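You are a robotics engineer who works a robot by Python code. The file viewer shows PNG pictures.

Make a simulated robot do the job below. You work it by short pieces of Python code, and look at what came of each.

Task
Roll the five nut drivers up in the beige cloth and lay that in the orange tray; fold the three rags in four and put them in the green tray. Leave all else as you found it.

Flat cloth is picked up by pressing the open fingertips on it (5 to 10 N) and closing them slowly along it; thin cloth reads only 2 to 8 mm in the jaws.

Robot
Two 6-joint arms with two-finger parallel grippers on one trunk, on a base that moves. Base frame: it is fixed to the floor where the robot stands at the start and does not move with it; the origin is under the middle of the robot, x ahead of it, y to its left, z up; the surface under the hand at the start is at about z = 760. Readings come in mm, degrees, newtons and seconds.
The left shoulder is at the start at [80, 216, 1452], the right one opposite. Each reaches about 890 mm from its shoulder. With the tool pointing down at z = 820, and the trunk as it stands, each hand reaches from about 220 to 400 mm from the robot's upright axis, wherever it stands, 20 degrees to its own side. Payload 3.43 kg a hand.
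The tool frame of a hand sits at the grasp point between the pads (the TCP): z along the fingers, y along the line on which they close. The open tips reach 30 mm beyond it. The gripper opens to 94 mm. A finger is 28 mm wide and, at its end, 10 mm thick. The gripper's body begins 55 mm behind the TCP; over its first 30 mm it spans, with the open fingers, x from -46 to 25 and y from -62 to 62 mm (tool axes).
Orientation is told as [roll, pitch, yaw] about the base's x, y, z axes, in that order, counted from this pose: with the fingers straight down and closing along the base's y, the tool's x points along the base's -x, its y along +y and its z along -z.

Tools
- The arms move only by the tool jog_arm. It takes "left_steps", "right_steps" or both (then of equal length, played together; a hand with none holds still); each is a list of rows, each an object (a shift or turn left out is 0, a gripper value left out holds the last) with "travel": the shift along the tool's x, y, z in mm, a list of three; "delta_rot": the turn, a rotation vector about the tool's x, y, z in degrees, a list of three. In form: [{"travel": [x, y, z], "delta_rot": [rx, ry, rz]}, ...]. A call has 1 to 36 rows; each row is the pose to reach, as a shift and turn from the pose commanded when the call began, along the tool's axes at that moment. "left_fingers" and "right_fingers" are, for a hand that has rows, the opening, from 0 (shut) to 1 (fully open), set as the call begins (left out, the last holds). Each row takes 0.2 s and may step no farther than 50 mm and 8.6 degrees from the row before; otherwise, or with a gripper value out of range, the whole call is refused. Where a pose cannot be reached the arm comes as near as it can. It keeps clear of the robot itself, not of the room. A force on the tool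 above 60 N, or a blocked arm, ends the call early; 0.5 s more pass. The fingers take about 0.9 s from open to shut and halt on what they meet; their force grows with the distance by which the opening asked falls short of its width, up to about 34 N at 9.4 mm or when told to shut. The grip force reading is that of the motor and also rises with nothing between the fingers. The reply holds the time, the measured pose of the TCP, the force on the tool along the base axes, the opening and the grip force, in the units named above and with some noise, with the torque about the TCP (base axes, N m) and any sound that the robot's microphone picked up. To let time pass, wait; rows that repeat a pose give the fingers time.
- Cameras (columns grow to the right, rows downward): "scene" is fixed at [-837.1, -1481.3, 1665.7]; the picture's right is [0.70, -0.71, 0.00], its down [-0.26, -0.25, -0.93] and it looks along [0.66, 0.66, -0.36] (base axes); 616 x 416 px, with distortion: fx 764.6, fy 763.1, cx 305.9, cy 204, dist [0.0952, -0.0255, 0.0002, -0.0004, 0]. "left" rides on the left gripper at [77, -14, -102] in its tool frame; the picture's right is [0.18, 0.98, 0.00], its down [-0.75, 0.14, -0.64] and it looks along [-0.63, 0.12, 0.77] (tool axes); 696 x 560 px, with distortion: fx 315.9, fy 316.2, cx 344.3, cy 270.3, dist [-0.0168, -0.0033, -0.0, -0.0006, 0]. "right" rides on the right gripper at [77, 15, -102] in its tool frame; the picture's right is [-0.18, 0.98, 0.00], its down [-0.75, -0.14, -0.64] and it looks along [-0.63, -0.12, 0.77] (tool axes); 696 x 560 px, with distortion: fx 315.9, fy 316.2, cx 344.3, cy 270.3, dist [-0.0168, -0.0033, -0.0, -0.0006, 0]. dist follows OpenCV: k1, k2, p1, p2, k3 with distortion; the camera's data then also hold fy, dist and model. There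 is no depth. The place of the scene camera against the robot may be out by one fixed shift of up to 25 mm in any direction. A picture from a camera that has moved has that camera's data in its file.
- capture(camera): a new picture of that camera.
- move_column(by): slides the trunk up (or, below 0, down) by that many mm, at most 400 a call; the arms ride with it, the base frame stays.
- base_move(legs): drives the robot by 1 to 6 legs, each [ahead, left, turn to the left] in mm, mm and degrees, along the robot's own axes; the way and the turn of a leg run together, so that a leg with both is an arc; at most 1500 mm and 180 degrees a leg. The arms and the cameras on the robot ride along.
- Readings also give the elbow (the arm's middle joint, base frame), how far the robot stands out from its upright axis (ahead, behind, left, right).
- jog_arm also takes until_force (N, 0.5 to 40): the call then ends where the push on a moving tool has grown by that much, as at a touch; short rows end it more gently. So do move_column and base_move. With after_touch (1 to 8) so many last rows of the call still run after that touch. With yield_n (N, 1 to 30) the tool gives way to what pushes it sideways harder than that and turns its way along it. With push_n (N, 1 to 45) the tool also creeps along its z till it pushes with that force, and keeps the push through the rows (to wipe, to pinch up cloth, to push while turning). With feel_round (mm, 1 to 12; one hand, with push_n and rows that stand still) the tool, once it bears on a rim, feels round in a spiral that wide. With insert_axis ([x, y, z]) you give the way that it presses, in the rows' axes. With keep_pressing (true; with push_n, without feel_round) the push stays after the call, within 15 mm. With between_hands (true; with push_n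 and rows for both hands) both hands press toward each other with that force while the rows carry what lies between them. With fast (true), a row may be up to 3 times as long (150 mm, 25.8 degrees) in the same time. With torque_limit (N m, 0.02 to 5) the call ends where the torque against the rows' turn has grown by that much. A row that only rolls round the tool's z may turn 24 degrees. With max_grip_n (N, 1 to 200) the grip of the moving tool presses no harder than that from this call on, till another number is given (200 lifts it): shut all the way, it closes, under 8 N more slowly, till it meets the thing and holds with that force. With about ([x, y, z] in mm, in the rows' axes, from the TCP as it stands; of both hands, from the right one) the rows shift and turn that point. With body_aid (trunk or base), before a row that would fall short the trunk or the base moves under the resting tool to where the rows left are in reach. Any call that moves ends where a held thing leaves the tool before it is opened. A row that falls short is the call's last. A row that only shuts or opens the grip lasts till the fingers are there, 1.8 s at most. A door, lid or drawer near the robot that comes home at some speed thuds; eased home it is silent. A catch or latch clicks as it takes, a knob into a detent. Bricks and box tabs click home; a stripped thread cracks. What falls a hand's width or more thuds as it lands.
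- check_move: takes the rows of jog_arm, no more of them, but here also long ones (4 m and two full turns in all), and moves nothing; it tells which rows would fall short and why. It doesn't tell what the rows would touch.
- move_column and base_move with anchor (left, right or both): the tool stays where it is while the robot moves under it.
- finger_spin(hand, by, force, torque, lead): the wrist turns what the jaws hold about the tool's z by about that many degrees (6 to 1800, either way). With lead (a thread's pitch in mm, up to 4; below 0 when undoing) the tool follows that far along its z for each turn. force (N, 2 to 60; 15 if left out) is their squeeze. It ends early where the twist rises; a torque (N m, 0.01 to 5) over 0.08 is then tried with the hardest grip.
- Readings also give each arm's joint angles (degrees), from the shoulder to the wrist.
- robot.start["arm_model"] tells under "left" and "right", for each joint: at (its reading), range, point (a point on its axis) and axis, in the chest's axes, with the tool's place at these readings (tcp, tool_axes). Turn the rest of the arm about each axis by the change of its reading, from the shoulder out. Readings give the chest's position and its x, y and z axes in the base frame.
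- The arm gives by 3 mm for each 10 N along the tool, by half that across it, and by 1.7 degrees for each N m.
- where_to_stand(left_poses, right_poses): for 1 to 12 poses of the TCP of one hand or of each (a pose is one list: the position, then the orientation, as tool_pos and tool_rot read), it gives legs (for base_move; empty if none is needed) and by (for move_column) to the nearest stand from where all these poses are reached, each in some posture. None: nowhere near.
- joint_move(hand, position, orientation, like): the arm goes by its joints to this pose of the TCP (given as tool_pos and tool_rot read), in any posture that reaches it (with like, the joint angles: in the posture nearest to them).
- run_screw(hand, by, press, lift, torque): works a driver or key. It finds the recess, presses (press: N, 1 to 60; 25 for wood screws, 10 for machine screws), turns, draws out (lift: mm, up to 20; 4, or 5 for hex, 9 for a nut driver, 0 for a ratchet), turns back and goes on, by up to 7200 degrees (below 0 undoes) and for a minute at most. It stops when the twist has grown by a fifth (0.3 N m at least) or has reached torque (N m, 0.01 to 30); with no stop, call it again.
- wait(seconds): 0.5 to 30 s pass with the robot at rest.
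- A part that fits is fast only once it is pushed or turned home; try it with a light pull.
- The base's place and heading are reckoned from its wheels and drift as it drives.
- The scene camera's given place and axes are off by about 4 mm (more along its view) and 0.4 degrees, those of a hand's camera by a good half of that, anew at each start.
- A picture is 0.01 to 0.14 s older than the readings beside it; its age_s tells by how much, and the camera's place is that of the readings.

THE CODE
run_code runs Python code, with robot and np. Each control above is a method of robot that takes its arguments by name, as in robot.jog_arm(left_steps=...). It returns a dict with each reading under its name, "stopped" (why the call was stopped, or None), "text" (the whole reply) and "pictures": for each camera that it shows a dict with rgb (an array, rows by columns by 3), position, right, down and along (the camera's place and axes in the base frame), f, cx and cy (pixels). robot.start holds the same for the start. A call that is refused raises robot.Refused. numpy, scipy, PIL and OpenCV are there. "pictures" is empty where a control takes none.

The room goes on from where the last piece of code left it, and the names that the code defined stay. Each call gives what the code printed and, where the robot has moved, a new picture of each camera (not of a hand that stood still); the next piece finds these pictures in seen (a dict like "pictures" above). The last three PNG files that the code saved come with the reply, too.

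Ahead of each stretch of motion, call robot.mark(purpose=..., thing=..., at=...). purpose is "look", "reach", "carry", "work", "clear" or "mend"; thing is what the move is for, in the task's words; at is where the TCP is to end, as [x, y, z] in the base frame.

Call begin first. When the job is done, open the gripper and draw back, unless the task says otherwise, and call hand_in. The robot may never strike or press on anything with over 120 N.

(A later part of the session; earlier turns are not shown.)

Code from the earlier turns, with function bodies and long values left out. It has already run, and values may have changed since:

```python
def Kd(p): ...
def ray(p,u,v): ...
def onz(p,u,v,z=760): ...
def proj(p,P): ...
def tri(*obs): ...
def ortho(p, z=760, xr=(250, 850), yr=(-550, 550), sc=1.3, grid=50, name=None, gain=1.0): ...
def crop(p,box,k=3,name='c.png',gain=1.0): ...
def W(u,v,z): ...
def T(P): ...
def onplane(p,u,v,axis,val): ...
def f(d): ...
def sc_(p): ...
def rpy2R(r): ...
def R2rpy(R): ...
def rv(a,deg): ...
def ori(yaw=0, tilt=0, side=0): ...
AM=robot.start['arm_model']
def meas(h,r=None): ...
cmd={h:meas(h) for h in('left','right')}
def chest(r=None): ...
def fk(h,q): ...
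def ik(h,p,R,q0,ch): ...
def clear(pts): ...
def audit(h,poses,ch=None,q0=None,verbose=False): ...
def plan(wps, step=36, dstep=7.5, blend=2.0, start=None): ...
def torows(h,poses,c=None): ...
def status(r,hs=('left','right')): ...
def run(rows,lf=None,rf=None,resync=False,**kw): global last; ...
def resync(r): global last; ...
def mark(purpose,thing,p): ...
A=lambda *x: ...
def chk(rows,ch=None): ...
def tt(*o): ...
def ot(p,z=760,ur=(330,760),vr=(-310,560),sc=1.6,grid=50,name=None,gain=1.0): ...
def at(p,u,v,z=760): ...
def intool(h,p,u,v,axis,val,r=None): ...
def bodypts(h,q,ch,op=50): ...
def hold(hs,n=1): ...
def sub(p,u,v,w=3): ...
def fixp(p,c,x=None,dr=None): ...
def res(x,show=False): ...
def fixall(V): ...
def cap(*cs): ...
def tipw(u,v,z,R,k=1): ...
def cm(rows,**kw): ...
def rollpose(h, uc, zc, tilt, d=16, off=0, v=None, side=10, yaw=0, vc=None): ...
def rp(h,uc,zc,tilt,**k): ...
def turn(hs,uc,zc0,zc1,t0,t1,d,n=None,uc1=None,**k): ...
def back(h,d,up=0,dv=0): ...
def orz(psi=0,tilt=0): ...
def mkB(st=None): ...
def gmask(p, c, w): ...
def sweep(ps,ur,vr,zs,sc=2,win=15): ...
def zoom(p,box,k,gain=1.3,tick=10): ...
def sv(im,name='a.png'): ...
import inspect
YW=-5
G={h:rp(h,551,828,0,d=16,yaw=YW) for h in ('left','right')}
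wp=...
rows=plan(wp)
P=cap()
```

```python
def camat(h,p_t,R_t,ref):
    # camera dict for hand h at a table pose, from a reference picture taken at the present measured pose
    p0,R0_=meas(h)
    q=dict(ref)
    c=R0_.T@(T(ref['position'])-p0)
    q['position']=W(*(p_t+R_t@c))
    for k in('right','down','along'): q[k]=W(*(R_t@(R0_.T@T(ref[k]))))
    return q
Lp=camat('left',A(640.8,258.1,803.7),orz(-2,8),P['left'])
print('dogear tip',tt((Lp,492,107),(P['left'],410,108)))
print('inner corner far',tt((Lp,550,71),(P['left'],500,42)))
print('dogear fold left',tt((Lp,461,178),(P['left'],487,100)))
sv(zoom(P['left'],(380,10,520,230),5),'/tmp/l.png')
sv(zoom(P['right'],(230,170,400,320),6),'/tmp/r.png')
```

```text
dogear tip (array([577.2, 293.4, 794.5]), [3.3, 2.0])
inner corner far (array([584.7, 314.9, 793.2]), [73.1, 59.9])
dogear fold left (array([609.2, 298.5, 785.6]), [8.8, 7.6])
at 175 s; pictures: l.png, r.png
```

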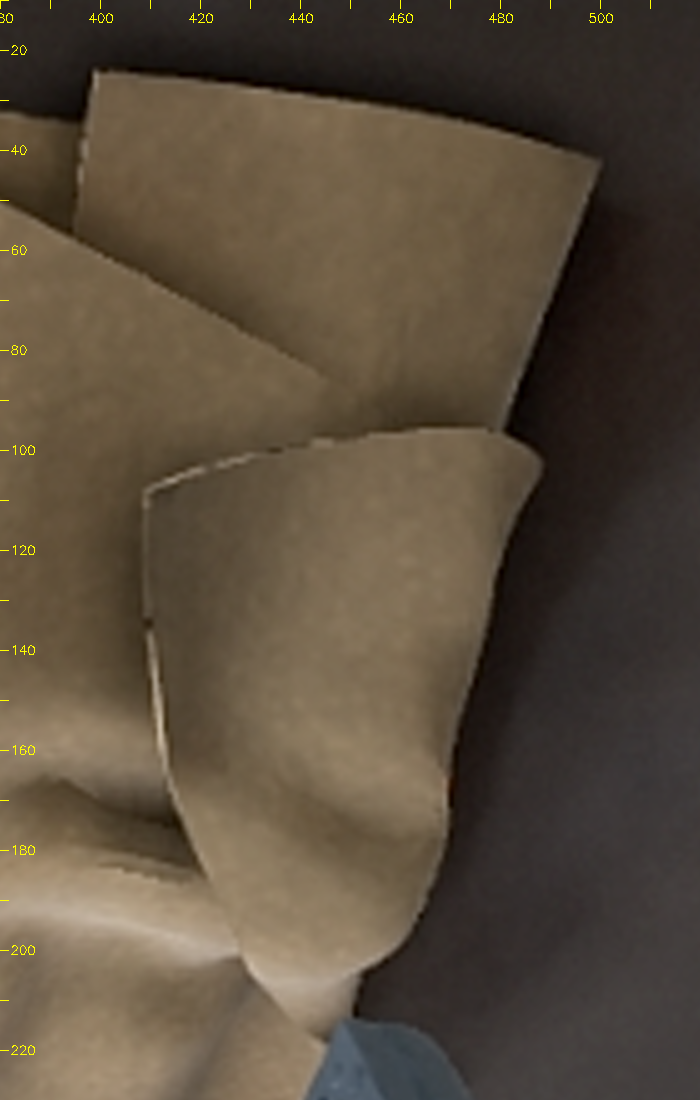

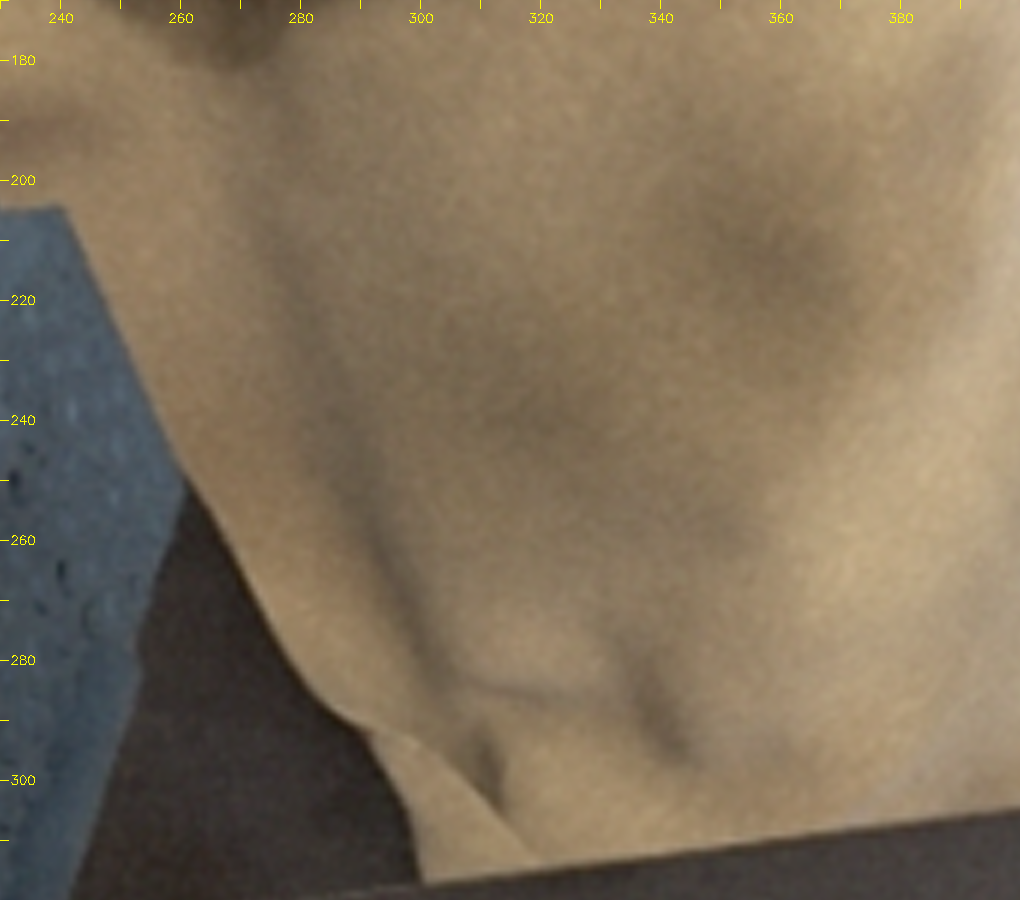

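```python
def fartip(u,v,z,tilt,side=-6,k=1,op=94,yaw=-5):
    R=rv([0,0,1],yaw)@ori(-90,tilt,side)
    far=R[:,1]*np.sign(R[0,1])
    return (A(u,v,z)-30*R[:,2]-far*(op/2+5),R,k)
a=plan({'left':[fartip(566,276,806,-14),fartip(564,277,794,-14,k=.5)]},blend=1)
chk(a)
st={'left':a['left'][-1]}
b={'left':[fartip(u,277,z,-14)[:2] for u,z in[(565,787),(573,785),(590,784),(608,783),(625,780),(640,775),(652,772)]]}
chk(b)
mark('work','beige cloth corner',b['left'][-1][0])
run(a)
run(b,until_force=7)
P=cap('left','right')
crop(P['left'],(0,0,696,400),1.6,'/tmp/l.png');crop(P['right'],(0,0,696,400),1.6,'/tmp/r.png')
```

```text
left rows 4 ikerr 0.0 limit margin(deg,joint,row) (np.float64(2.5), 5, 2) maxdq 7 {'shelf': 18, 'trays': 39, 'brL': 57} qend [  -0.2    6.1    0.    91.1    5.2 -111.5  -92.5]
left rows 7 ikerr 0.0 limit margin(deg,joint,row) (np.float64(4.7), 5, 0) maxdq 10 {'shelf': 36, 'trays': 58, 'bwall': 44} qend [  -0.1   21.5    0.    65.8    5.  -101.7  -93.5]
t 176.6 stopped: None
  left tcp [521.5 284.2 835.5] dcmd [ 0.3  0.3 -0. ] dang 0.4 F [0.3 0.2 1.8] w 93.7 gf 0.1
  | left joints allow a turn about the tool's z of: [80.0, -260.0] / stops so far: 1, the hardest at 110 N
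t 180.8 stopped: None
  left tcp [609.7 284.2 813.5] dcmd [ 0.5  0.3 -0. ] dang 0.4 F [-3.4 -0.1  0.8] w 93.7 gf 0.1
  | left joints allow a turn about the tool's z of: [70.0, -260.0] / stops so far: 1, the hardest at 110 N
at 181 s; pictures: scene, left, l.png, r.png
```

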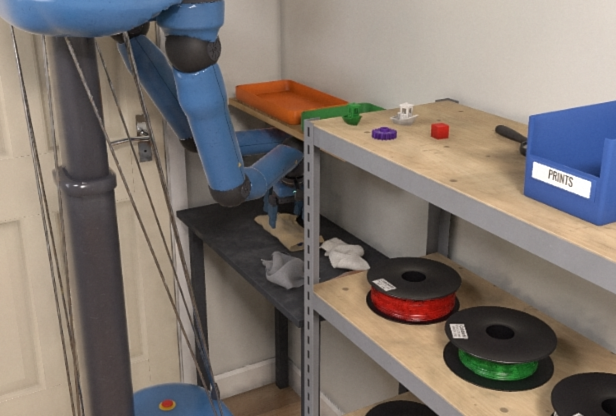

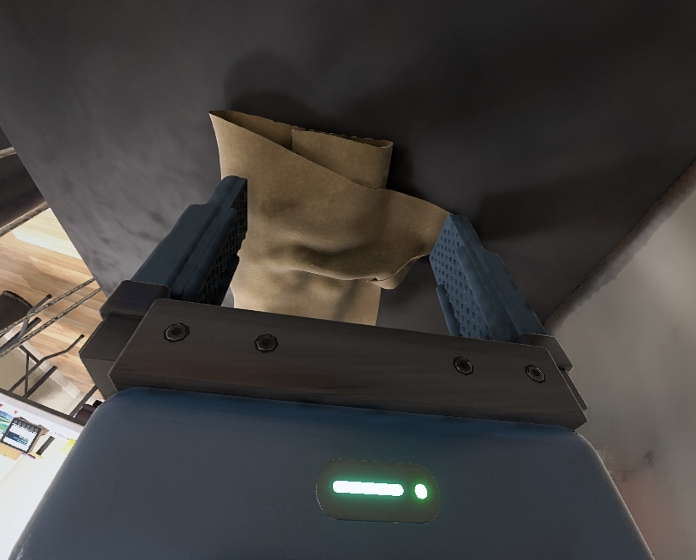

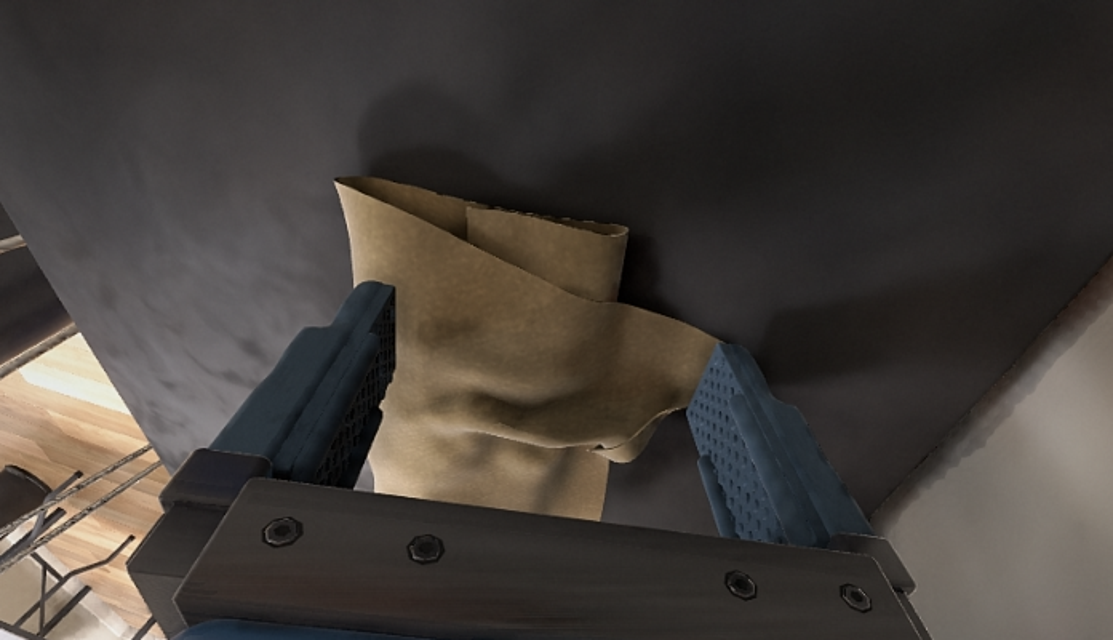

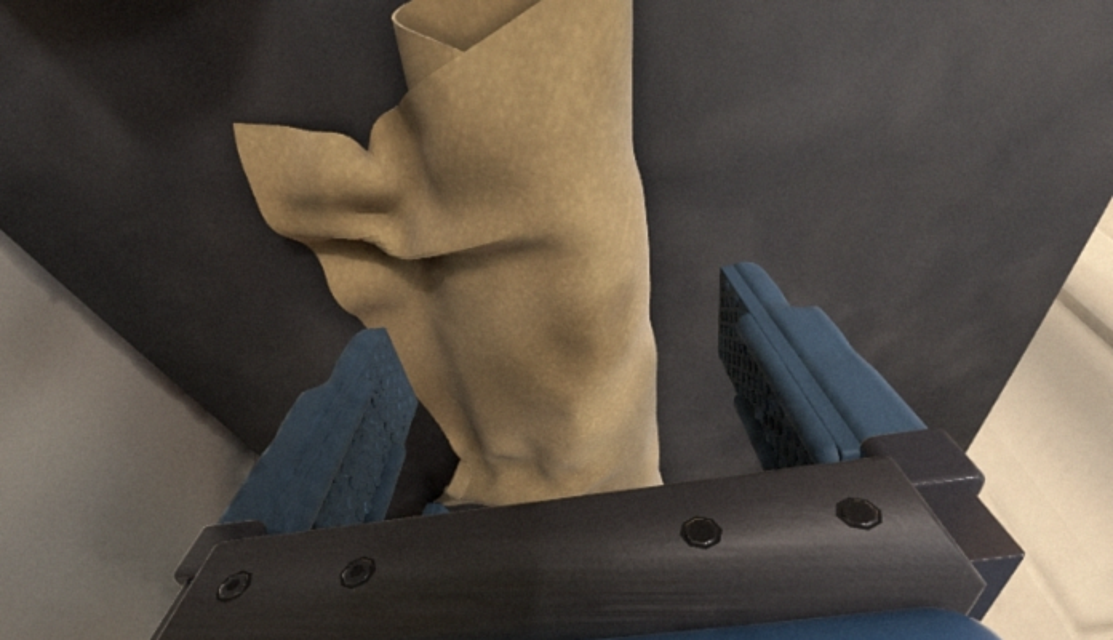

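```python
YW=-6;UC=559.5
G={h:rp(h,UC,795+16,0,d=16,yaw=YW) for h in ('left','right')}
a=plan({'left':[fartip(652,274,795,-12),fartip(620,243,806,-3),G['left']],'right':[cmd['right'],cmd['right'],G['right']]},blend=1.5)
chk(a)
mark('reach','beige cloth roll',rp('left',UC,779,0,d=16,yaw=YW)[0])
run(a)
b={h:[rp(h,UC,z+16,0,d=16,yaw=YW) for z in (785,776,770,766,764)] for h in ('left','right')}
run(b,until_force=7)
P=cap()
crop(P['left'],(0,0,696,400),1.6,'/tmp/l.png');crop(P['right'],(0,0,696,400),1.6,'/tmp/r.png')
```

```text
left rows 4 ikerr 0.0 limit margin(deg,joint,row) (np.float64(11.3), 5, 1) maxdq 12 {'shelf': 27, 'trays': 48, 'bwall': 51} qend [ -5.1   5.6   0.   90.9   6.  -96.5 -90. ]
right rows 4 ikerr 0.0 limit margin(deg,joint,row) (np.float64(23.8), 5, 1) maxdq 2 {'shelf': 21, 'trays': 42} qend [-31.6  13.2   0.   80.6   7.9 -87.7 -52.5]
t 182.0 stopped: None
  left tcp [566.2 246.  825.5] dcmd [ 0.9 -0.1  0.6] dang 0.2 F [ 0.8 -0.1  2.3] w 93.7 gf 0.0
  right tcp [554.6 135.8 824.9] dcmd [ 0.9 -0.1  0.1] dang 0.2 F [ 0.4 -0.1  0.5] w 93.7 gf 0.0
  | left joints allow a turn about the tool's z of: [80.0, -260.0] / right joints allow a turn about the tool's z of: [220.0, -120.0] / stops so far: 1, the hardest at 110 N
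t 183.9 stopped: None
  left tcp [565.4 245.8 794. ] dcmd [ 0.1 -0.3  0.1] dang 0.2 F [0.7 0.3 3.1] w 93.7 gf 0.1
  right tcp [554.6 135.9 794.2] dcmd [0.9 0.  0.4] dang 0.3 F [ 0.7 -0.8  1.1] w 93.7 gf 0.0
  | left joints allow a turn about the tool's z of: [80.0, -260.0] / right joints allow a turn about the tool's z of: [220.0, -110.0] / stops so far: 1, the hardest at 110 N
at 184 s; pictures: scene, right, left, l.png, r.png
```

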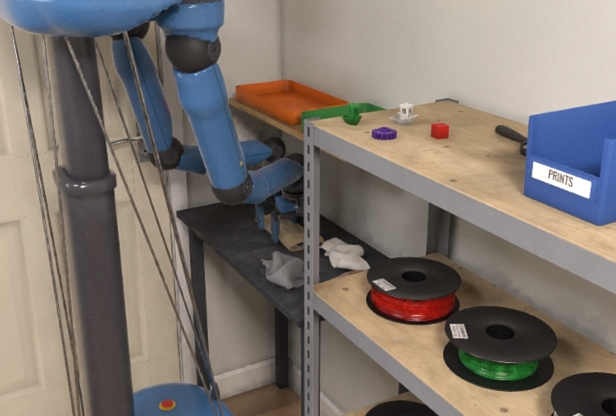

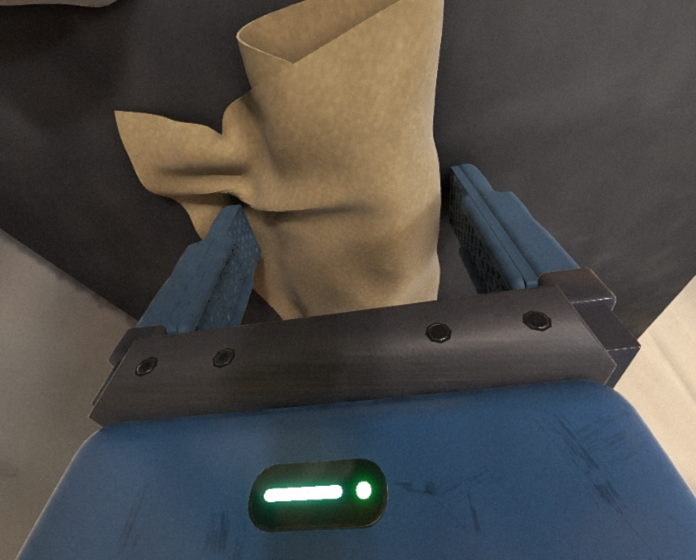

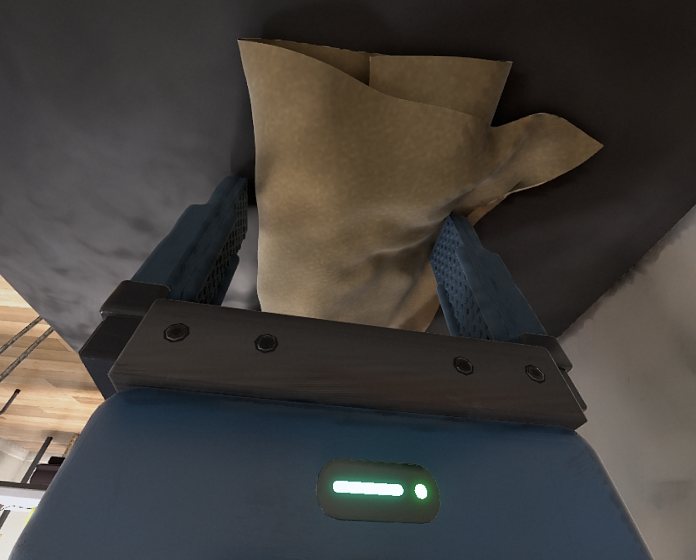

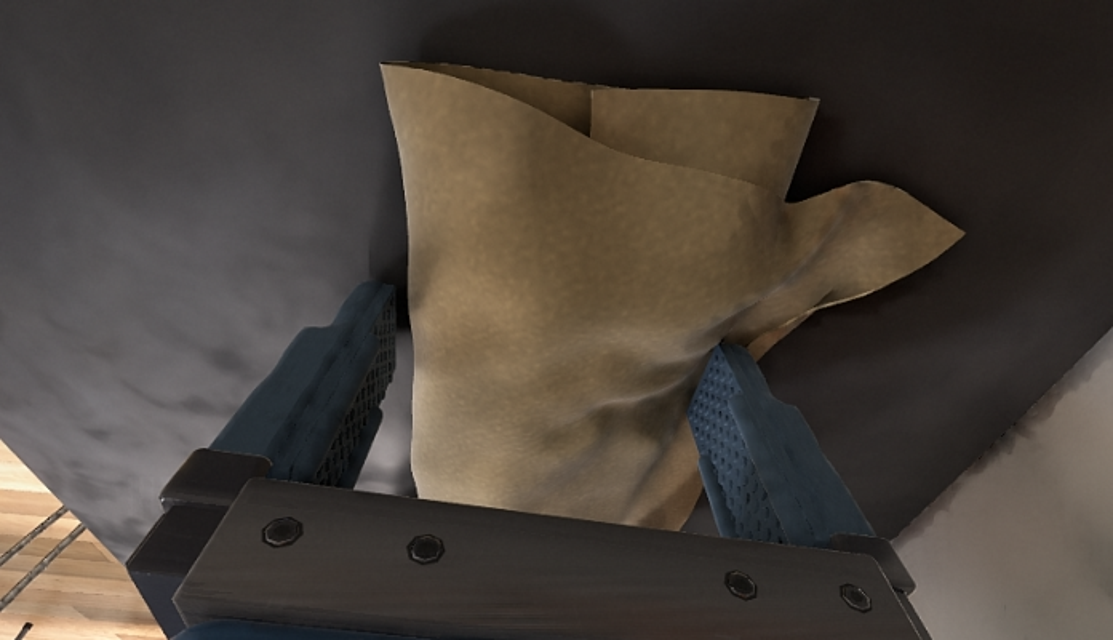

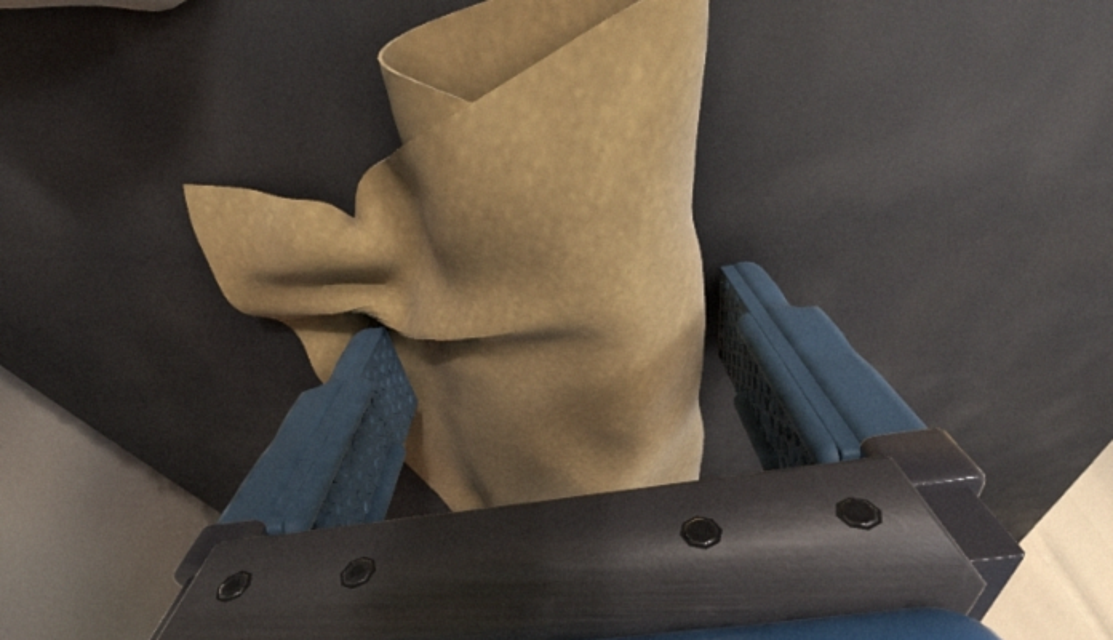

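```python
HS=('left','right')
b={h:[rp(h,UC,763+16,0,d=16,yaw=YW)]*4 for h in HS}
mark('work','beige cloth roll',b['left'][-1][0])
run(b,lf=38,rf=36,max_grip_n=7.5)
P=cap()
crop(P['left'],(0,0,696,400),1.6,'/tmp/l.png');crop(P['right'],(0,0,696,400),1.6,'/tmp/r.png');crop(P['scene'],(190,170,350,300),6,'/tmp/s.png')
```

```text
t 185.7 stopped: None
  left tcp [565.9 245.7 793.1] dcmd [ 0.6 -0.4  0.2] dang 0.1 F [0.8 0.6 3.1] w 70.5 gf 0.7
  right tcp [553.6 135.7 792.4] dcmd [-0.1 -0.2 -0.4] dang 0.2 F [ 0.8 -1.1  1.6] w 78.6 gf 0.0
  | left joints allow a turn about the tool's z of: [80.0, -260.0] / right joints allow a turn about the tool's z of: [220.0, -110.0] / stops so far: 1, the hardest at 110 N
at 186 s; pictures: scene, right, left, l.png, r.png, s.png
```

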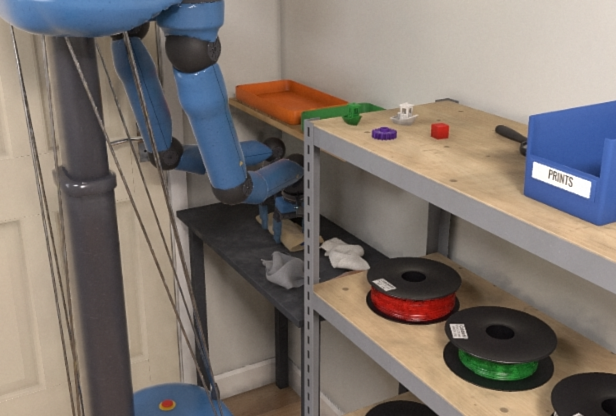

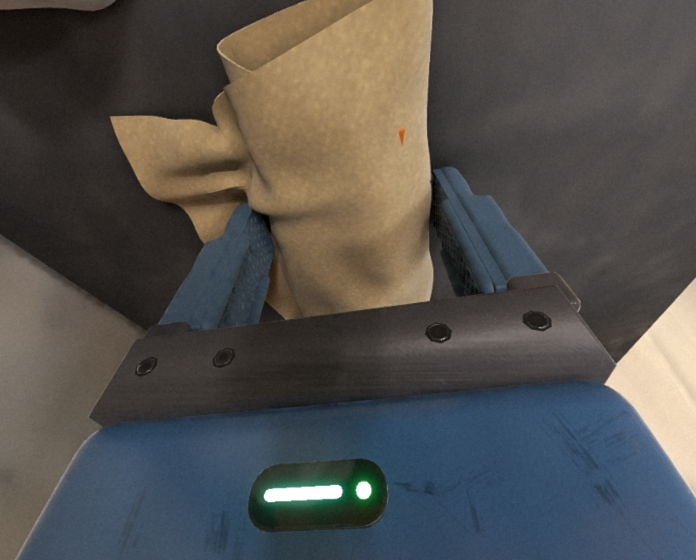

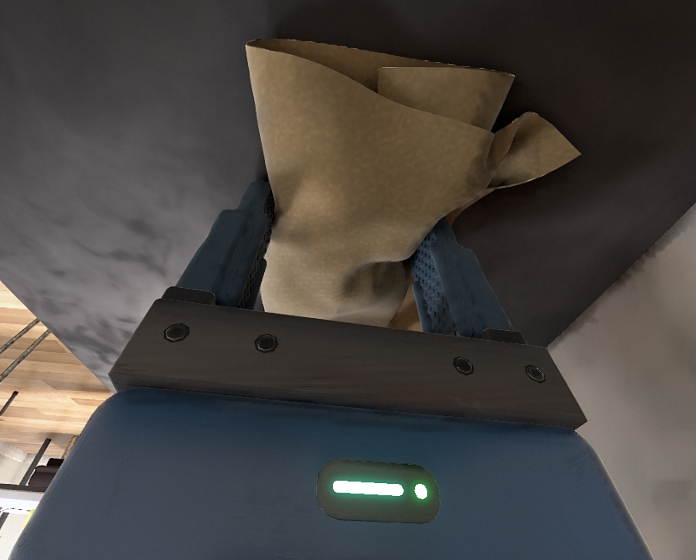

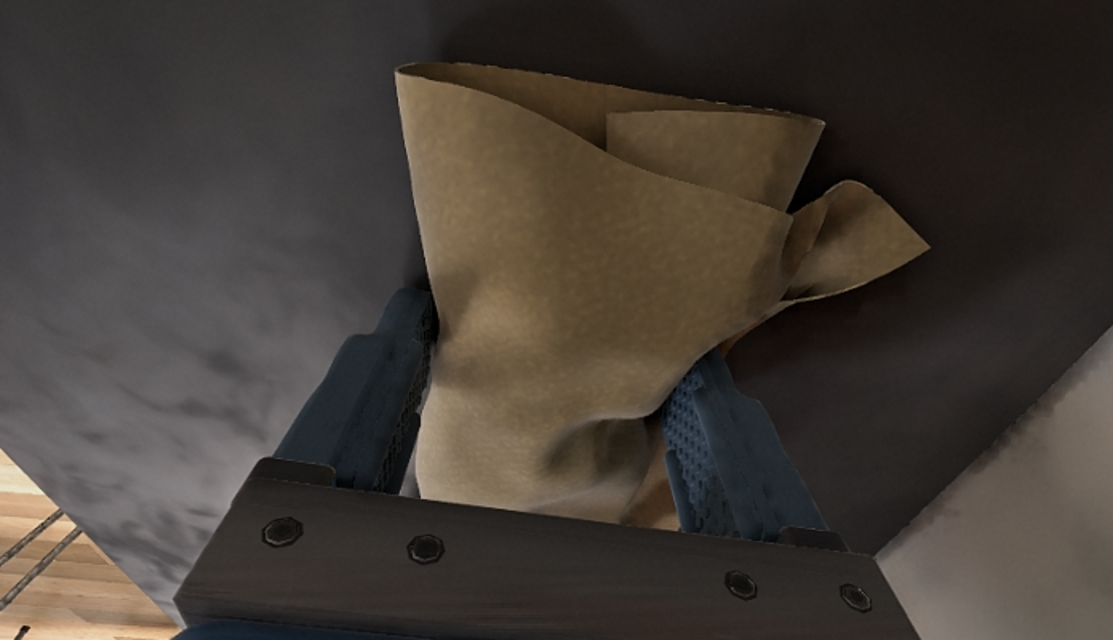

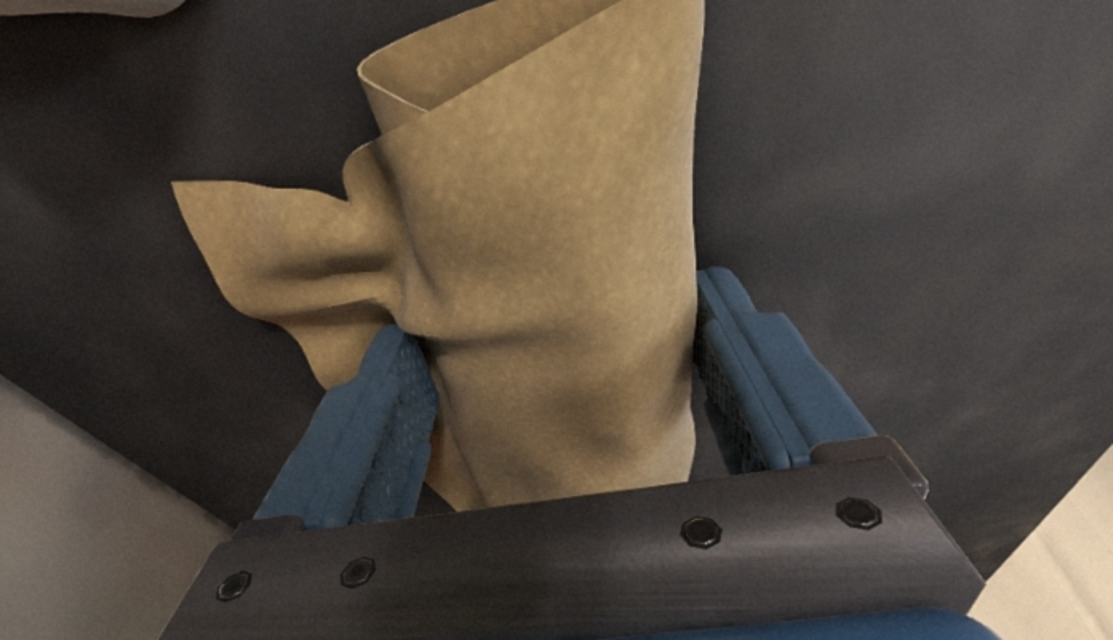

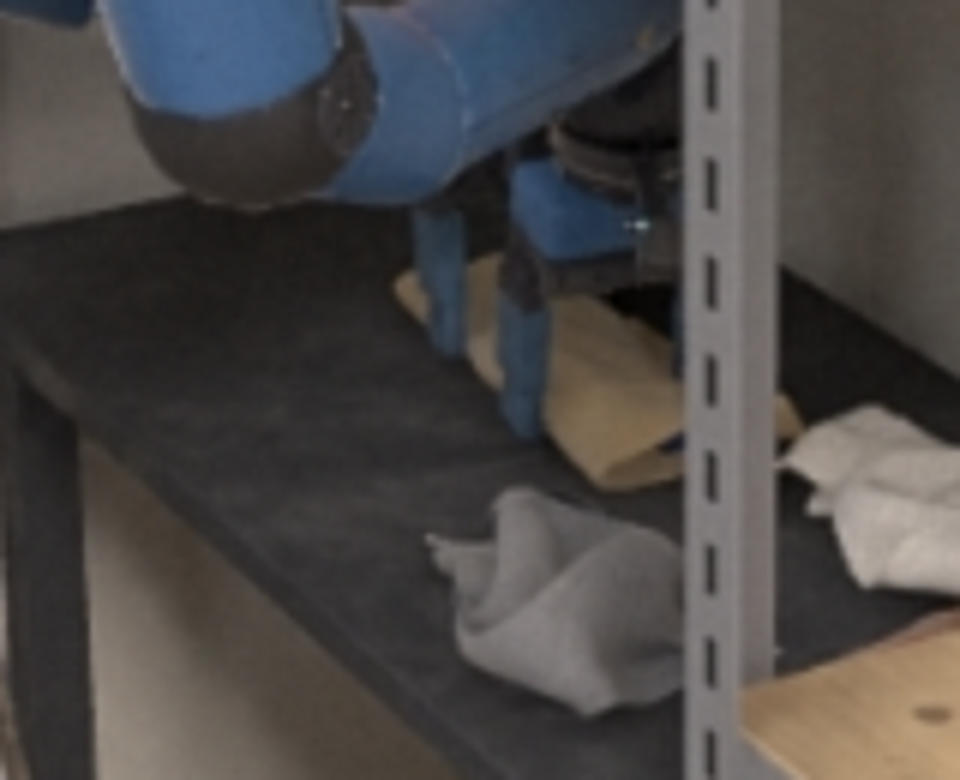

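```python
r=robot.wait(seconds=2.0);last=r;status(r)
P=cap()
crop(P['left'],(0,0,696,400),1.6,'/tmp/l.png');crop(P['right'],(0,0,696,400),1.6,'/tmp/r.png');crop(P['scene'],(190,170,350,300),6,'/tmp/s.png')
```

```text
t 191.0 stopped: None
  left tcp [565.7 246.  793.1] dcmd [ 0.4 -0.2  0.2] dang 0.3 F [0.6 0.7 2.8] w 44.4 gf 4.8
  right tcp [554.  135.8 793. ] dcmd [ 0.3 -0.1  0.2] dang 0.4 F [ 0.3 -2.1  1.2] w 46.4 gf 6.0
  | stops so far: 1, the hardest at 110 N
at 191 s; pictures: scene, right, left, l.png, r.png, s.png
```

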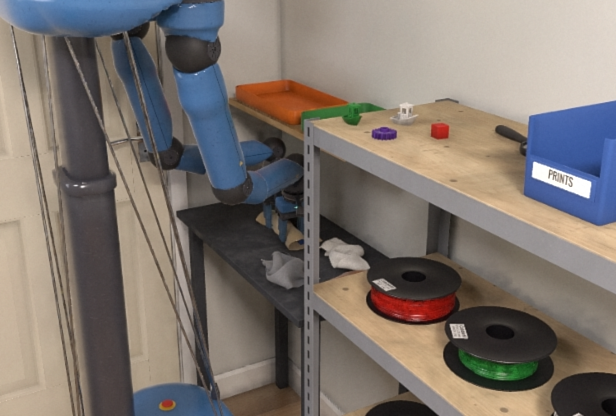

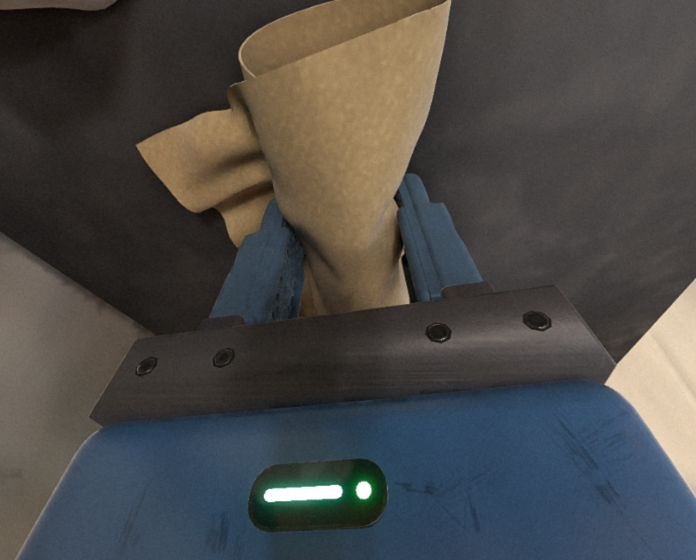

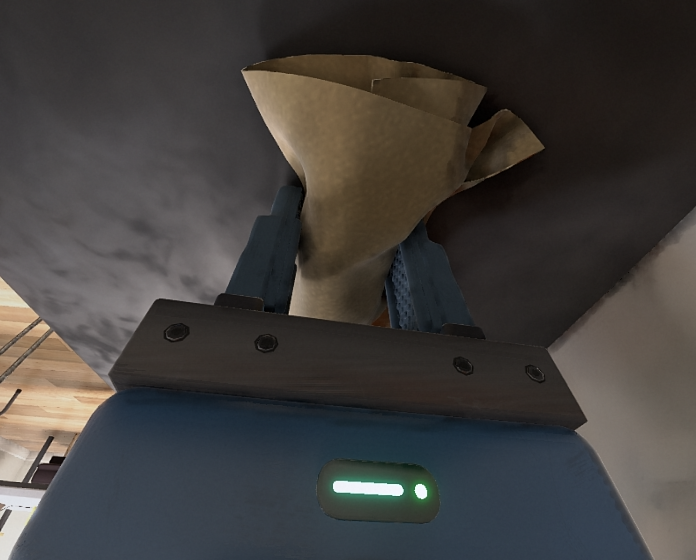

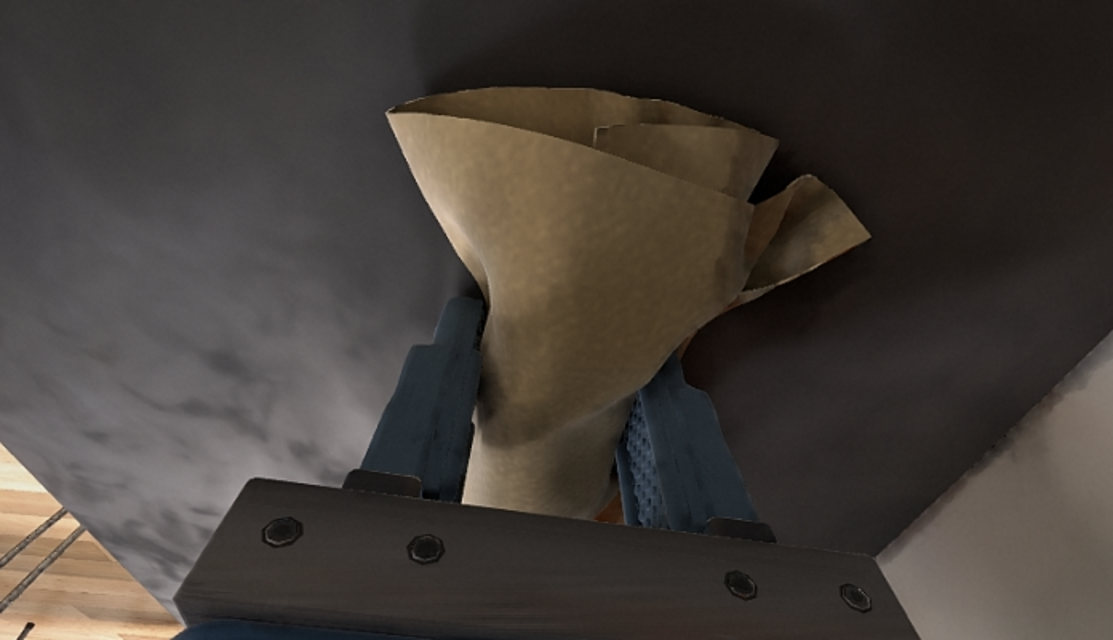

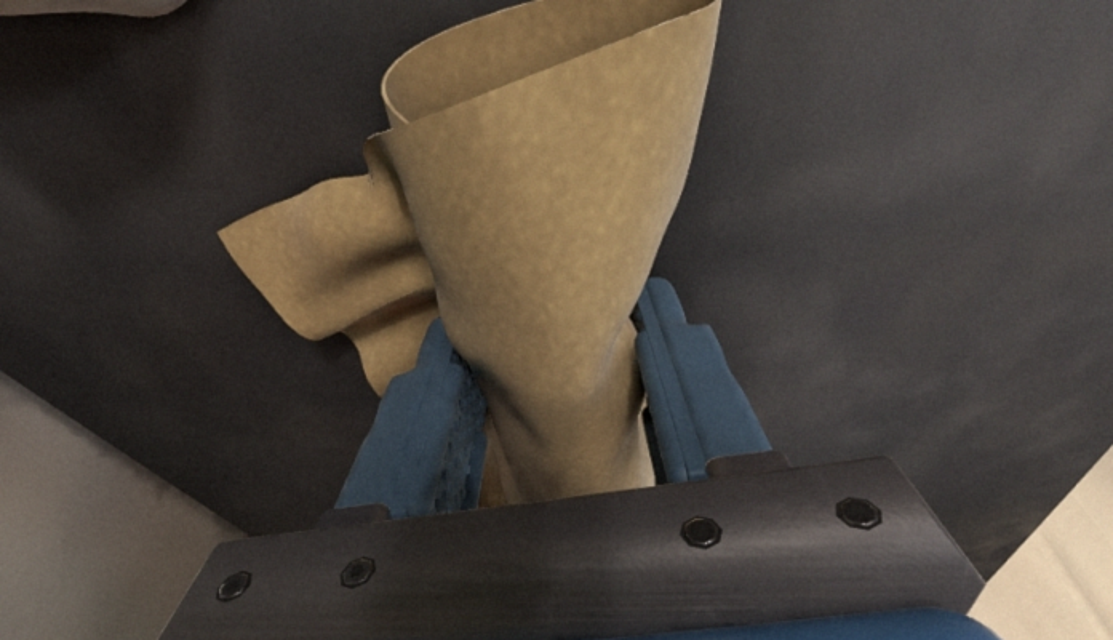

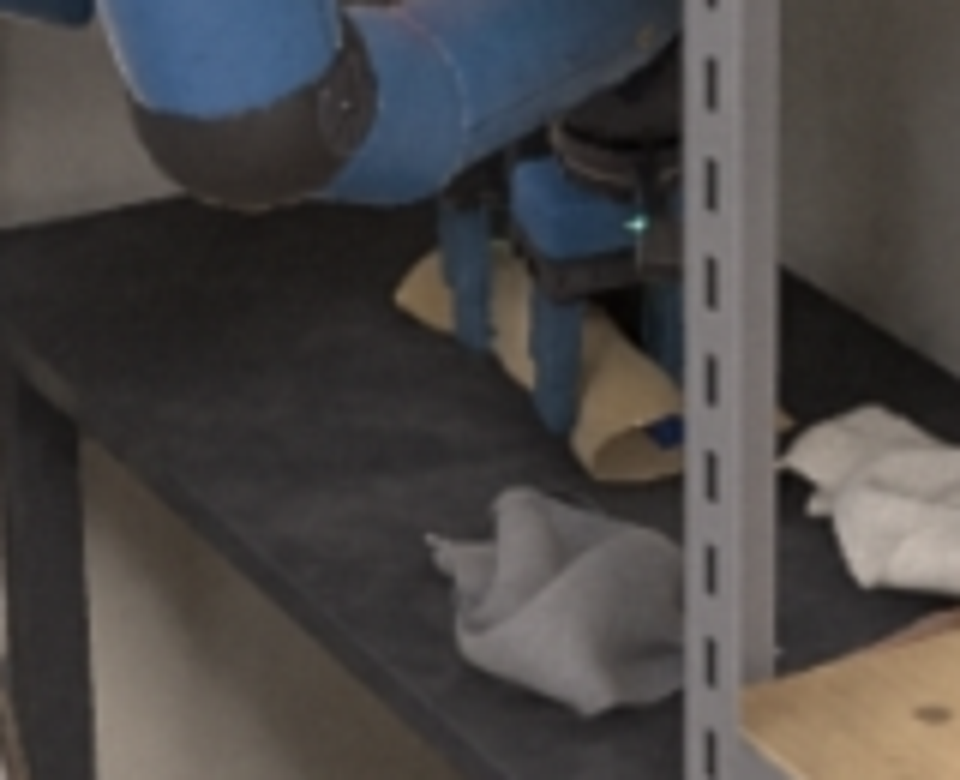

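```python
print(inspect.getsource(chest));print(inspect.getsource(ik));print(AM['left']['range'],AM['right']['range'])
ch0=chest();print(ch0)
def rq(h,uc,vc,zc,tilt,yaw=0,d=16,off=0):
    # roll pose with the roll's middle at vc
    p,R=rp(h,uc,zc,tilt,d=d,yaw=yaw,off=off)
    return p+A(0,vc-191,0),R
for cz in (1508,1450):
  for tilt in (15,25,35,45,55):
    print('chest',cz,'tilt',tilt)
    ch=(ch0[0]+A(0,0,cz-ch0[0][2]),ch0[1])
    for h in HS:
        ps=[rq(h,450,230,900+(cz-1386),55),rq(h,450,250,1100,55),rq(h,480,262,1220,55),rq(h,580,262,1220,tilt),rq(h,610,262,1146,tilt)]
        q=None
        for p in ps[:-1]: q,e=ik(h,p[0],p[1],np.array(last[h+'_joint angles']) if q is None else q,ch)
        audit(h,ps[-2:],ch,q0=q)
```

```text
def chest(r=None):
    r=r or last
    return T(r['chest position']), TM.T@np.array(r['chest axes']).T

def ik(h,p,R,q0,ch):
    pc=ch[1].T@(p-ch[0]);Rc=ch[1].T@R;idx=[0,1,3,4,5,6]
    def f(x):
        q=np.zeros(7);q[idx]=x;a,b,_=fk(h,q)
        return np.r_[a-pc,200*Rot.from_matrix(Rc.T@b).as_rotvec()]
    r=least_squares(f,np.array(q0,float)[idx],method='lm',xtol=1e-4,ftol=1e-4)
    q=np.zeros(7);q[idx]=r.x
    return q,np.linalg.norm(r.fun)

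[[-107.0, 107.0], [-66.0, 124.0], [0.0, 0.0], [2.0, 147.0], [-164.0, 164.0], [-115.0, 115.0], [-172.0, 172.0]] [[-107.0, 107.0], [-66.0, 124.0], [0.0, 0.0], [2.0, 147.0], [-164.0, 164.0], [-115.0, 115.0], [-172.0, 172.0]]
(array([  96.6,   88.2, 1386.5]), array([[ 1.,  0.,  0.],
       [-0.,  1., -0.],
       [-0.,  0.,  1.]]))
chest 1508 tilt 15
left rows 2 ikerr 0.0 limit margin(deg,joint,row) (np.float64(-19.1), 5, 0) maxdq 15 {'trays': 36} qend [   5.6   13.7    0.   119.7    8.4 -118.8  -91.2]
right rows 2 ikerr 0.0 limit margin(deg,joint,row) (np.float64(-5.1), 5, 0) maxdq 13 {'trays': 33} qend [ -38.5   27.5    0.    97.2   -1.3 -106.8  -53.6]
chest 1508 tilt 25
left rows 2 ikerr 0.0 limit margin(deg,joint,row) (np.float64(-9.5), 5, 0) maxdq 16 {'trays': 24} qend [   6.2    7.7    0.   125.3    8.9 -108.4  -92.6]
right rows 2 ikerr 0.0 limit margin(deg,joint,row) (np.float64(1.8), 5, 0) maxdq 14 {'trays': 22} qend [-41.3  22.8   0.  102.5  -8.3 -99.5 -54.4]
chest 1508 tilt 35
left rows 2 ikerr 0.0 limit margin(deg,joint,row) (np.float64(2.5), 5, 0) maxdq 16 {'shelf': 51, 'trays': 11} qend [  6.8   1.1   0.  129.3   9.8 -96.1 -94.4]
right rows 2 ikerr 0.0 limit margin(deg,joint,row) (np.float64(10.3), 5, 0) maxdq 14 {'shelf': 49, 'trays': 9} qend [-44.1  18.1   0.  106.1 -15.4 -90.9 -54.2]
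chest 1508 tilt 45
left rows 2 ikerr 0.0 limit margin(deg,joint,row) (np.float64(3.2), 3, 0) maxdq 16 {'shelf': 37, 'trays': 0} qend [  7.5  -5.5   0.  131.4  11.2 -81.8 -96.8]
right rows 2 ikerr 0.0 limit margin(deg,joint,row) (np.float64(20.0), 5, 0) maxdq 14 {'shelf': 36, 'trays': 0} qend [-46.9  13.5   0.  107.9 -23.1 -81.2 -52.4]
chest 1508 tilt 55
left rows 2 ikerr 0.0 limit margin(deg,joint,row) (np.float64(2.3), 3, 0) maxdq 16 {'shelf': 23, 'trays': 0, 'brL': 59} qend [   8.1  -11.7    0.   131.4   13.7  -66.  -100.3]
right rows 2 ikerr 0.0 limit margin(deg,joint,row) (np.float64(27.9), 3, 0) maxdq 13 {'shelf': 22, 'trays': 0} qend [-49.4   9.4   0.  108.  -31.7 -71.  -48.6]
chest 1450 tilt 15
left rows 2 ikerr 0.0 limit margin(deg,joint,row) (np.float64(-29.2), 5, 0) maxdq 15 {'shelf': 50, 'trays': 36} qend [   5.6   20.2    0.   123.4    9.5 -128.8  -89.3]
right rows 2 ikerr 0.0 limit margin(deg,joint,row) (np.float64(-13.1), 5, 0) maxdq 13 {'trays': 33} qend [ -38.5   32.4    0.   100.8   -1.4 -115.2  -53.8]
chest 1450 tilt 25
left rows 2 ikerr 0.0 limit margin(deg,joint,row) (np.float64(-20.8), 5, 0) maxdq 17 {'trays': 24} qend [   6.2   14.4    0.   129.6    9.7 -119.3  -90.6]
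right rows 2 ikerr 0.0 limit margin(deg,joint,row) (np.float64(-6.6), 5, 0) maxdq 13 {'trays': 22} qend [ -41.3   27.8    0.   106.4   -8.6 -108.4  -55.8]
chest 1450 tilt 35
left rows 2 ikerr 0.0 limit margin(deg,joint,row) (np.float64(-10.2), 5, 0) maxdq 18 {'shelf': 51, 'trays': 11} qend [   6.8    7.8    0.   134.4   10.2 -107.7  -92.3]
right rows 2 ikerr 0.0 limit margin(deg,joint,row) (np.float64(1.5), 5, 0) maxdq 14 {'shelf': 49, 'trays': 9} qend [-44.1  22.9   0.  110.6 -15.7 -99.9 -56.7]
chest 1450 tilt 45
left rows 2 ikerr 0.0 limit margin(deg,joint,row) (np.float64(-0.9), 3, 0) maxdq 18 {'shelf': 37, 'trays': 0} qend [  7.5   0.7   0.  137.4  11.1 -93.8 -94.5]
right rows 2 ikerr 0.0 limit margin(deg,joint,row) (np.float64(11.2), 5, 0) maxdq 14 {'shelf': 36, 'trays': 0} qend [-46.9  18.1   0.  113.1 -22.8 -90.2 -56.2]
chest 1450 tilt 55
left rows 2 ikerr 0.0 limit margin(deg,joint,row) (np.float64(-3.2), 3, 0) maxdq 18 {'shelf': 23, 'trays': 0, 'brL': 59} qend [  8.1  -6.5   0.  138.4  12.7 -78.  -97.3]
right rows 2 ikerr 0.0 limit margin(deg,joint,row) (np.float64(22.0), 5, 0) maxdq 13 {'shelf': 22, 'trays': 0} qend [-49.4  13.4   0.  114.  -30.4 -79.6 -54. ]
at 191 s; pictures: none, as the robot has not moved
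```

```python
print(last['text'])
for du in (-80,-140,-200):
  for tilt in (15,25):
    print('base du',du,'tilt',tilt)
    ch=(ch0[0]+A(du,0,1508-ch0[0][2]),ch0[1])
    for h in HS:
        ps=[rq(h,450,230,1000,55),rq(h,450,250,1100,55),rq(h,480,262,1220,45),rq(h,585,262,1205,tilt+10),rq(h,585,262,1175,tilt),rq(h,625,262,1146,tilt)]
        q=None
        for p in ps[:2]: q,e=ik(h,p[0],p[1],np.array(last[h+'_joint angles']) if q is None else q,ch)
        audit(h,ps[2:],ch,q0=q)
```

```text
time: 191.0
left_tool_pos: [610.1, 91.2, 793.1]
left_tool_rot: [-0.2, -6.2, -111.1]
left_ft_force: [0.8, 0.5, 2.8]
left_mean force: [0.85, 0.49, 2.81]
left_ft_torque: [-0.09, 0.09, -0.04]
left_grip_width: 44.4
left_gripper_force: 4.8
left_joint angles: [-4.9, 6.1, 0.0, 84.7, 6.2, -91.0, -90.8]
left_elbow: [320.0, 222.0, 1030.0]
right_tool_pos: [570.3, -12.2, 793.0]
right_tool_rot: [-0.2, -10.2, 68.8]
right_ft_force: [-0.3, -2.1, 1.2]
right_mean force: [-0.44, -2.08, 1.18]
right_ft_torque: [0.08, -0.17, -0.12]
right_grip_width: 46.4
right_gripper_force: 6.0
right_joint angles: [-31.6, 13.6, 0.0, 74.3, 8.0, -81.6, -53.2]
right_elbow: [253.0, -135.0, 1043.0]
trunk travel left (down, up): [-718.0, 122.0]
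robot x, y, heading: [117.2, 62.6, -15.3]
stands out: [520.0, 410.0, 340.0, 350.0]
chest position: [116.1, 60.2, 1386.5]
chest axes: [[0.9648, -0.2628, -0.0002], [0.2628, 0.9648, 0.0], [0.0001, -0.0001, 1.0]]
stops so far: 1, the hardest at 110 N
base du -80 tilt 15
left rows 4 ikerr 0.0 limit margin(deg,joint,row) (np.float64(-4.4), 5, 2) maxdq 45 {'trays': 36} qend [   4.5   26.3    0.    99.6    7.6 -111.3  -91.4]
right rows 4 ikerr 0.0 limit margin(deg,joint,row) (np.float64(9.0), 5, 2) maxdq 26 {'trays': 33} qend [-32.5  39.2   0.   76.4   0.6 -97.6 -58.9]
base du -80 tilt 25
left rows 4 ikerr 0.0 limit margin(deg,joint,row) (np.float64(0.0), 3, 0) maxdq 45 {'trays': 24} qend [   4.9   20.5    0.   106.6    8.1 -102.4  -92.5]
right rows 4 ikerr 0.0 limit margin(deg,joint,row) (np.float64(15.7), 5, 2) maxdq 26 {'trays': 22} qend [-34.5  33.7   0.   83.9  -5.2 -91.2 -59.3]
base du -140 tilt 15
left rows 4 ikerr 0.0 limit margin(deg,joint,row) (np.float64(1.5), 5, 2) maxdq 41 {'trays': 36} qend [   4.    34.9    0.    84.5    7.2 -104.8  -91.9]
right rows 4 ikerr 0.0 limit margin(deg,joint,row) (np.float64(15.9), 5, 2) maxdq 29 {'trays': 33} qend [-29.5  48.8   0.   58.1   1.5 -89.  -61.9]
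base du -140 tilt 25
left rows 4 ikerr 0.0 limit margin(deg,joint,row) (np.float64(9.8), 5, 2) maxdq 41 {'trays': 24} qend [  4.3  28.8   0.   92.8   7.8 -97.  -92.8]
right rows 4 ikerr 0.0 limit margin(deg,joint,row) (np.float64(21.8), 5, 2) maxdq 26 {'trays': 22} qend [-31.2  42.2   0.   68.4  -3.8 -84.  -61.8]
base du -200 tilt 15
left rows 4 ikerr 0.0 limit margin(deg,joint,row) (np.float64(8.8), 5, 2) maxdq 37 {'trays': 36} qend [  3.7  45.    0.   65.8   6.9 -96.1 -92.6]
right rows 4 ikerr 0.0 limit margin(deg,joint,row) (np.float64(18.6), 3, 3) maxdq 36 {'trays': 33} qend [-26.9  67.3   0.   20.6   2.5 -70.2 -65.1]
base du -200 tilt 25
left rows 4 ikerr 0.0 limit margin(deg,joint,row) (np.float64(16.0), 5, 2) maxdq 37 {'trays': 24} qend [  3.9  38.    0.   76.4   7.5 -89.8 -93.3]
right rows 4 ikerr 0.0 limit margin(deg,joint,row) (np.float64(28.1), 5, 0) maxdq 28 {'trays': 22} qend [-28.4  53.7   0.   46.1  -2.6 -73.1 -63.9]
at 191 s; pictures: none, as the robot has not moved
```

```python
def piv(h,un,zn,t): 
    return rp(h,un+27.5*np.cos(np.radians(t)),zn+27.5*np.sin(np.radians(t)),t,d=0,yaw=YW)
UN=UC-27.5
print(piv('left',UN,763,0)[0],cmd['left'][0])
ts=[0,0,0,2,6,11,17,23,29,35,41,46,50,52,52]
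rows={h:[piv(h,UN,763+5*np.sin(np.radians(t))+6*t/52,t) for t in ts] for h in HS}
chk(rows)
if cm(rows):
    mark('carry','beige cloth roll',rows['left'][-1][0])
    run(rows,max_grip_n=11)
    P=cap()
    crop(P['left'],(0,0,696,400),1.6,'/tmp/l.png');crop(P['right'],(0,0,696,400),1.6,'/tmp/r.png');crop(P['scene'],(190,170,350,300),6,'/tmp/s.png')
```

```text
[565.5 247.8 792.8] [565.3 246.2 792.9]
left rows 15 ikerr 0.0 limit margin(deg,joint,row) (np.float64(24.2), 5, 0) maxdq 9 {'table': 48} qend [  -4.2  -22.8    0.   101.2   15.9  -27.5 -105.2]
right rows 15 ikerr 0.0 limit margin(deg,joint,row) (np.float64(33.1), 5, 2) maxdq 8 {'table': 46} qend [-53.5  -6.3   0.   87.5 -48.3 -50.8 -14.2]
every row is in reach
t 193.2 stopped: stopped in row 9 (right hand): the held thing left the tool; the commanded pose is now the measured one
  left tcp [555.3 248.  804.2] dcmd [23.8 -2.3 -8.8] dang 32.4 F [-1.6 -1.6  3.9] w 38.3 gf 2.0
  right tcp [542.7 134.3 803.6] dcmd [23.  -1.2 -9.2] dang 32.1 F [-0.8 -1.7  2.2] w 35.7 gf 0.5
  | left joints allow a turn about the tool's z of: [80.0, -260.0] / right joints allow a turn about the tool's z of: [210.0, -120.0] / stops so far: 1, the hardest at 110 N / stopped in row 9 (right hand): the held thing left the tool; the commanded pose is now the measured one
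at 193 s; pictures: scene, right, left, l.png, r.png, s.png
```

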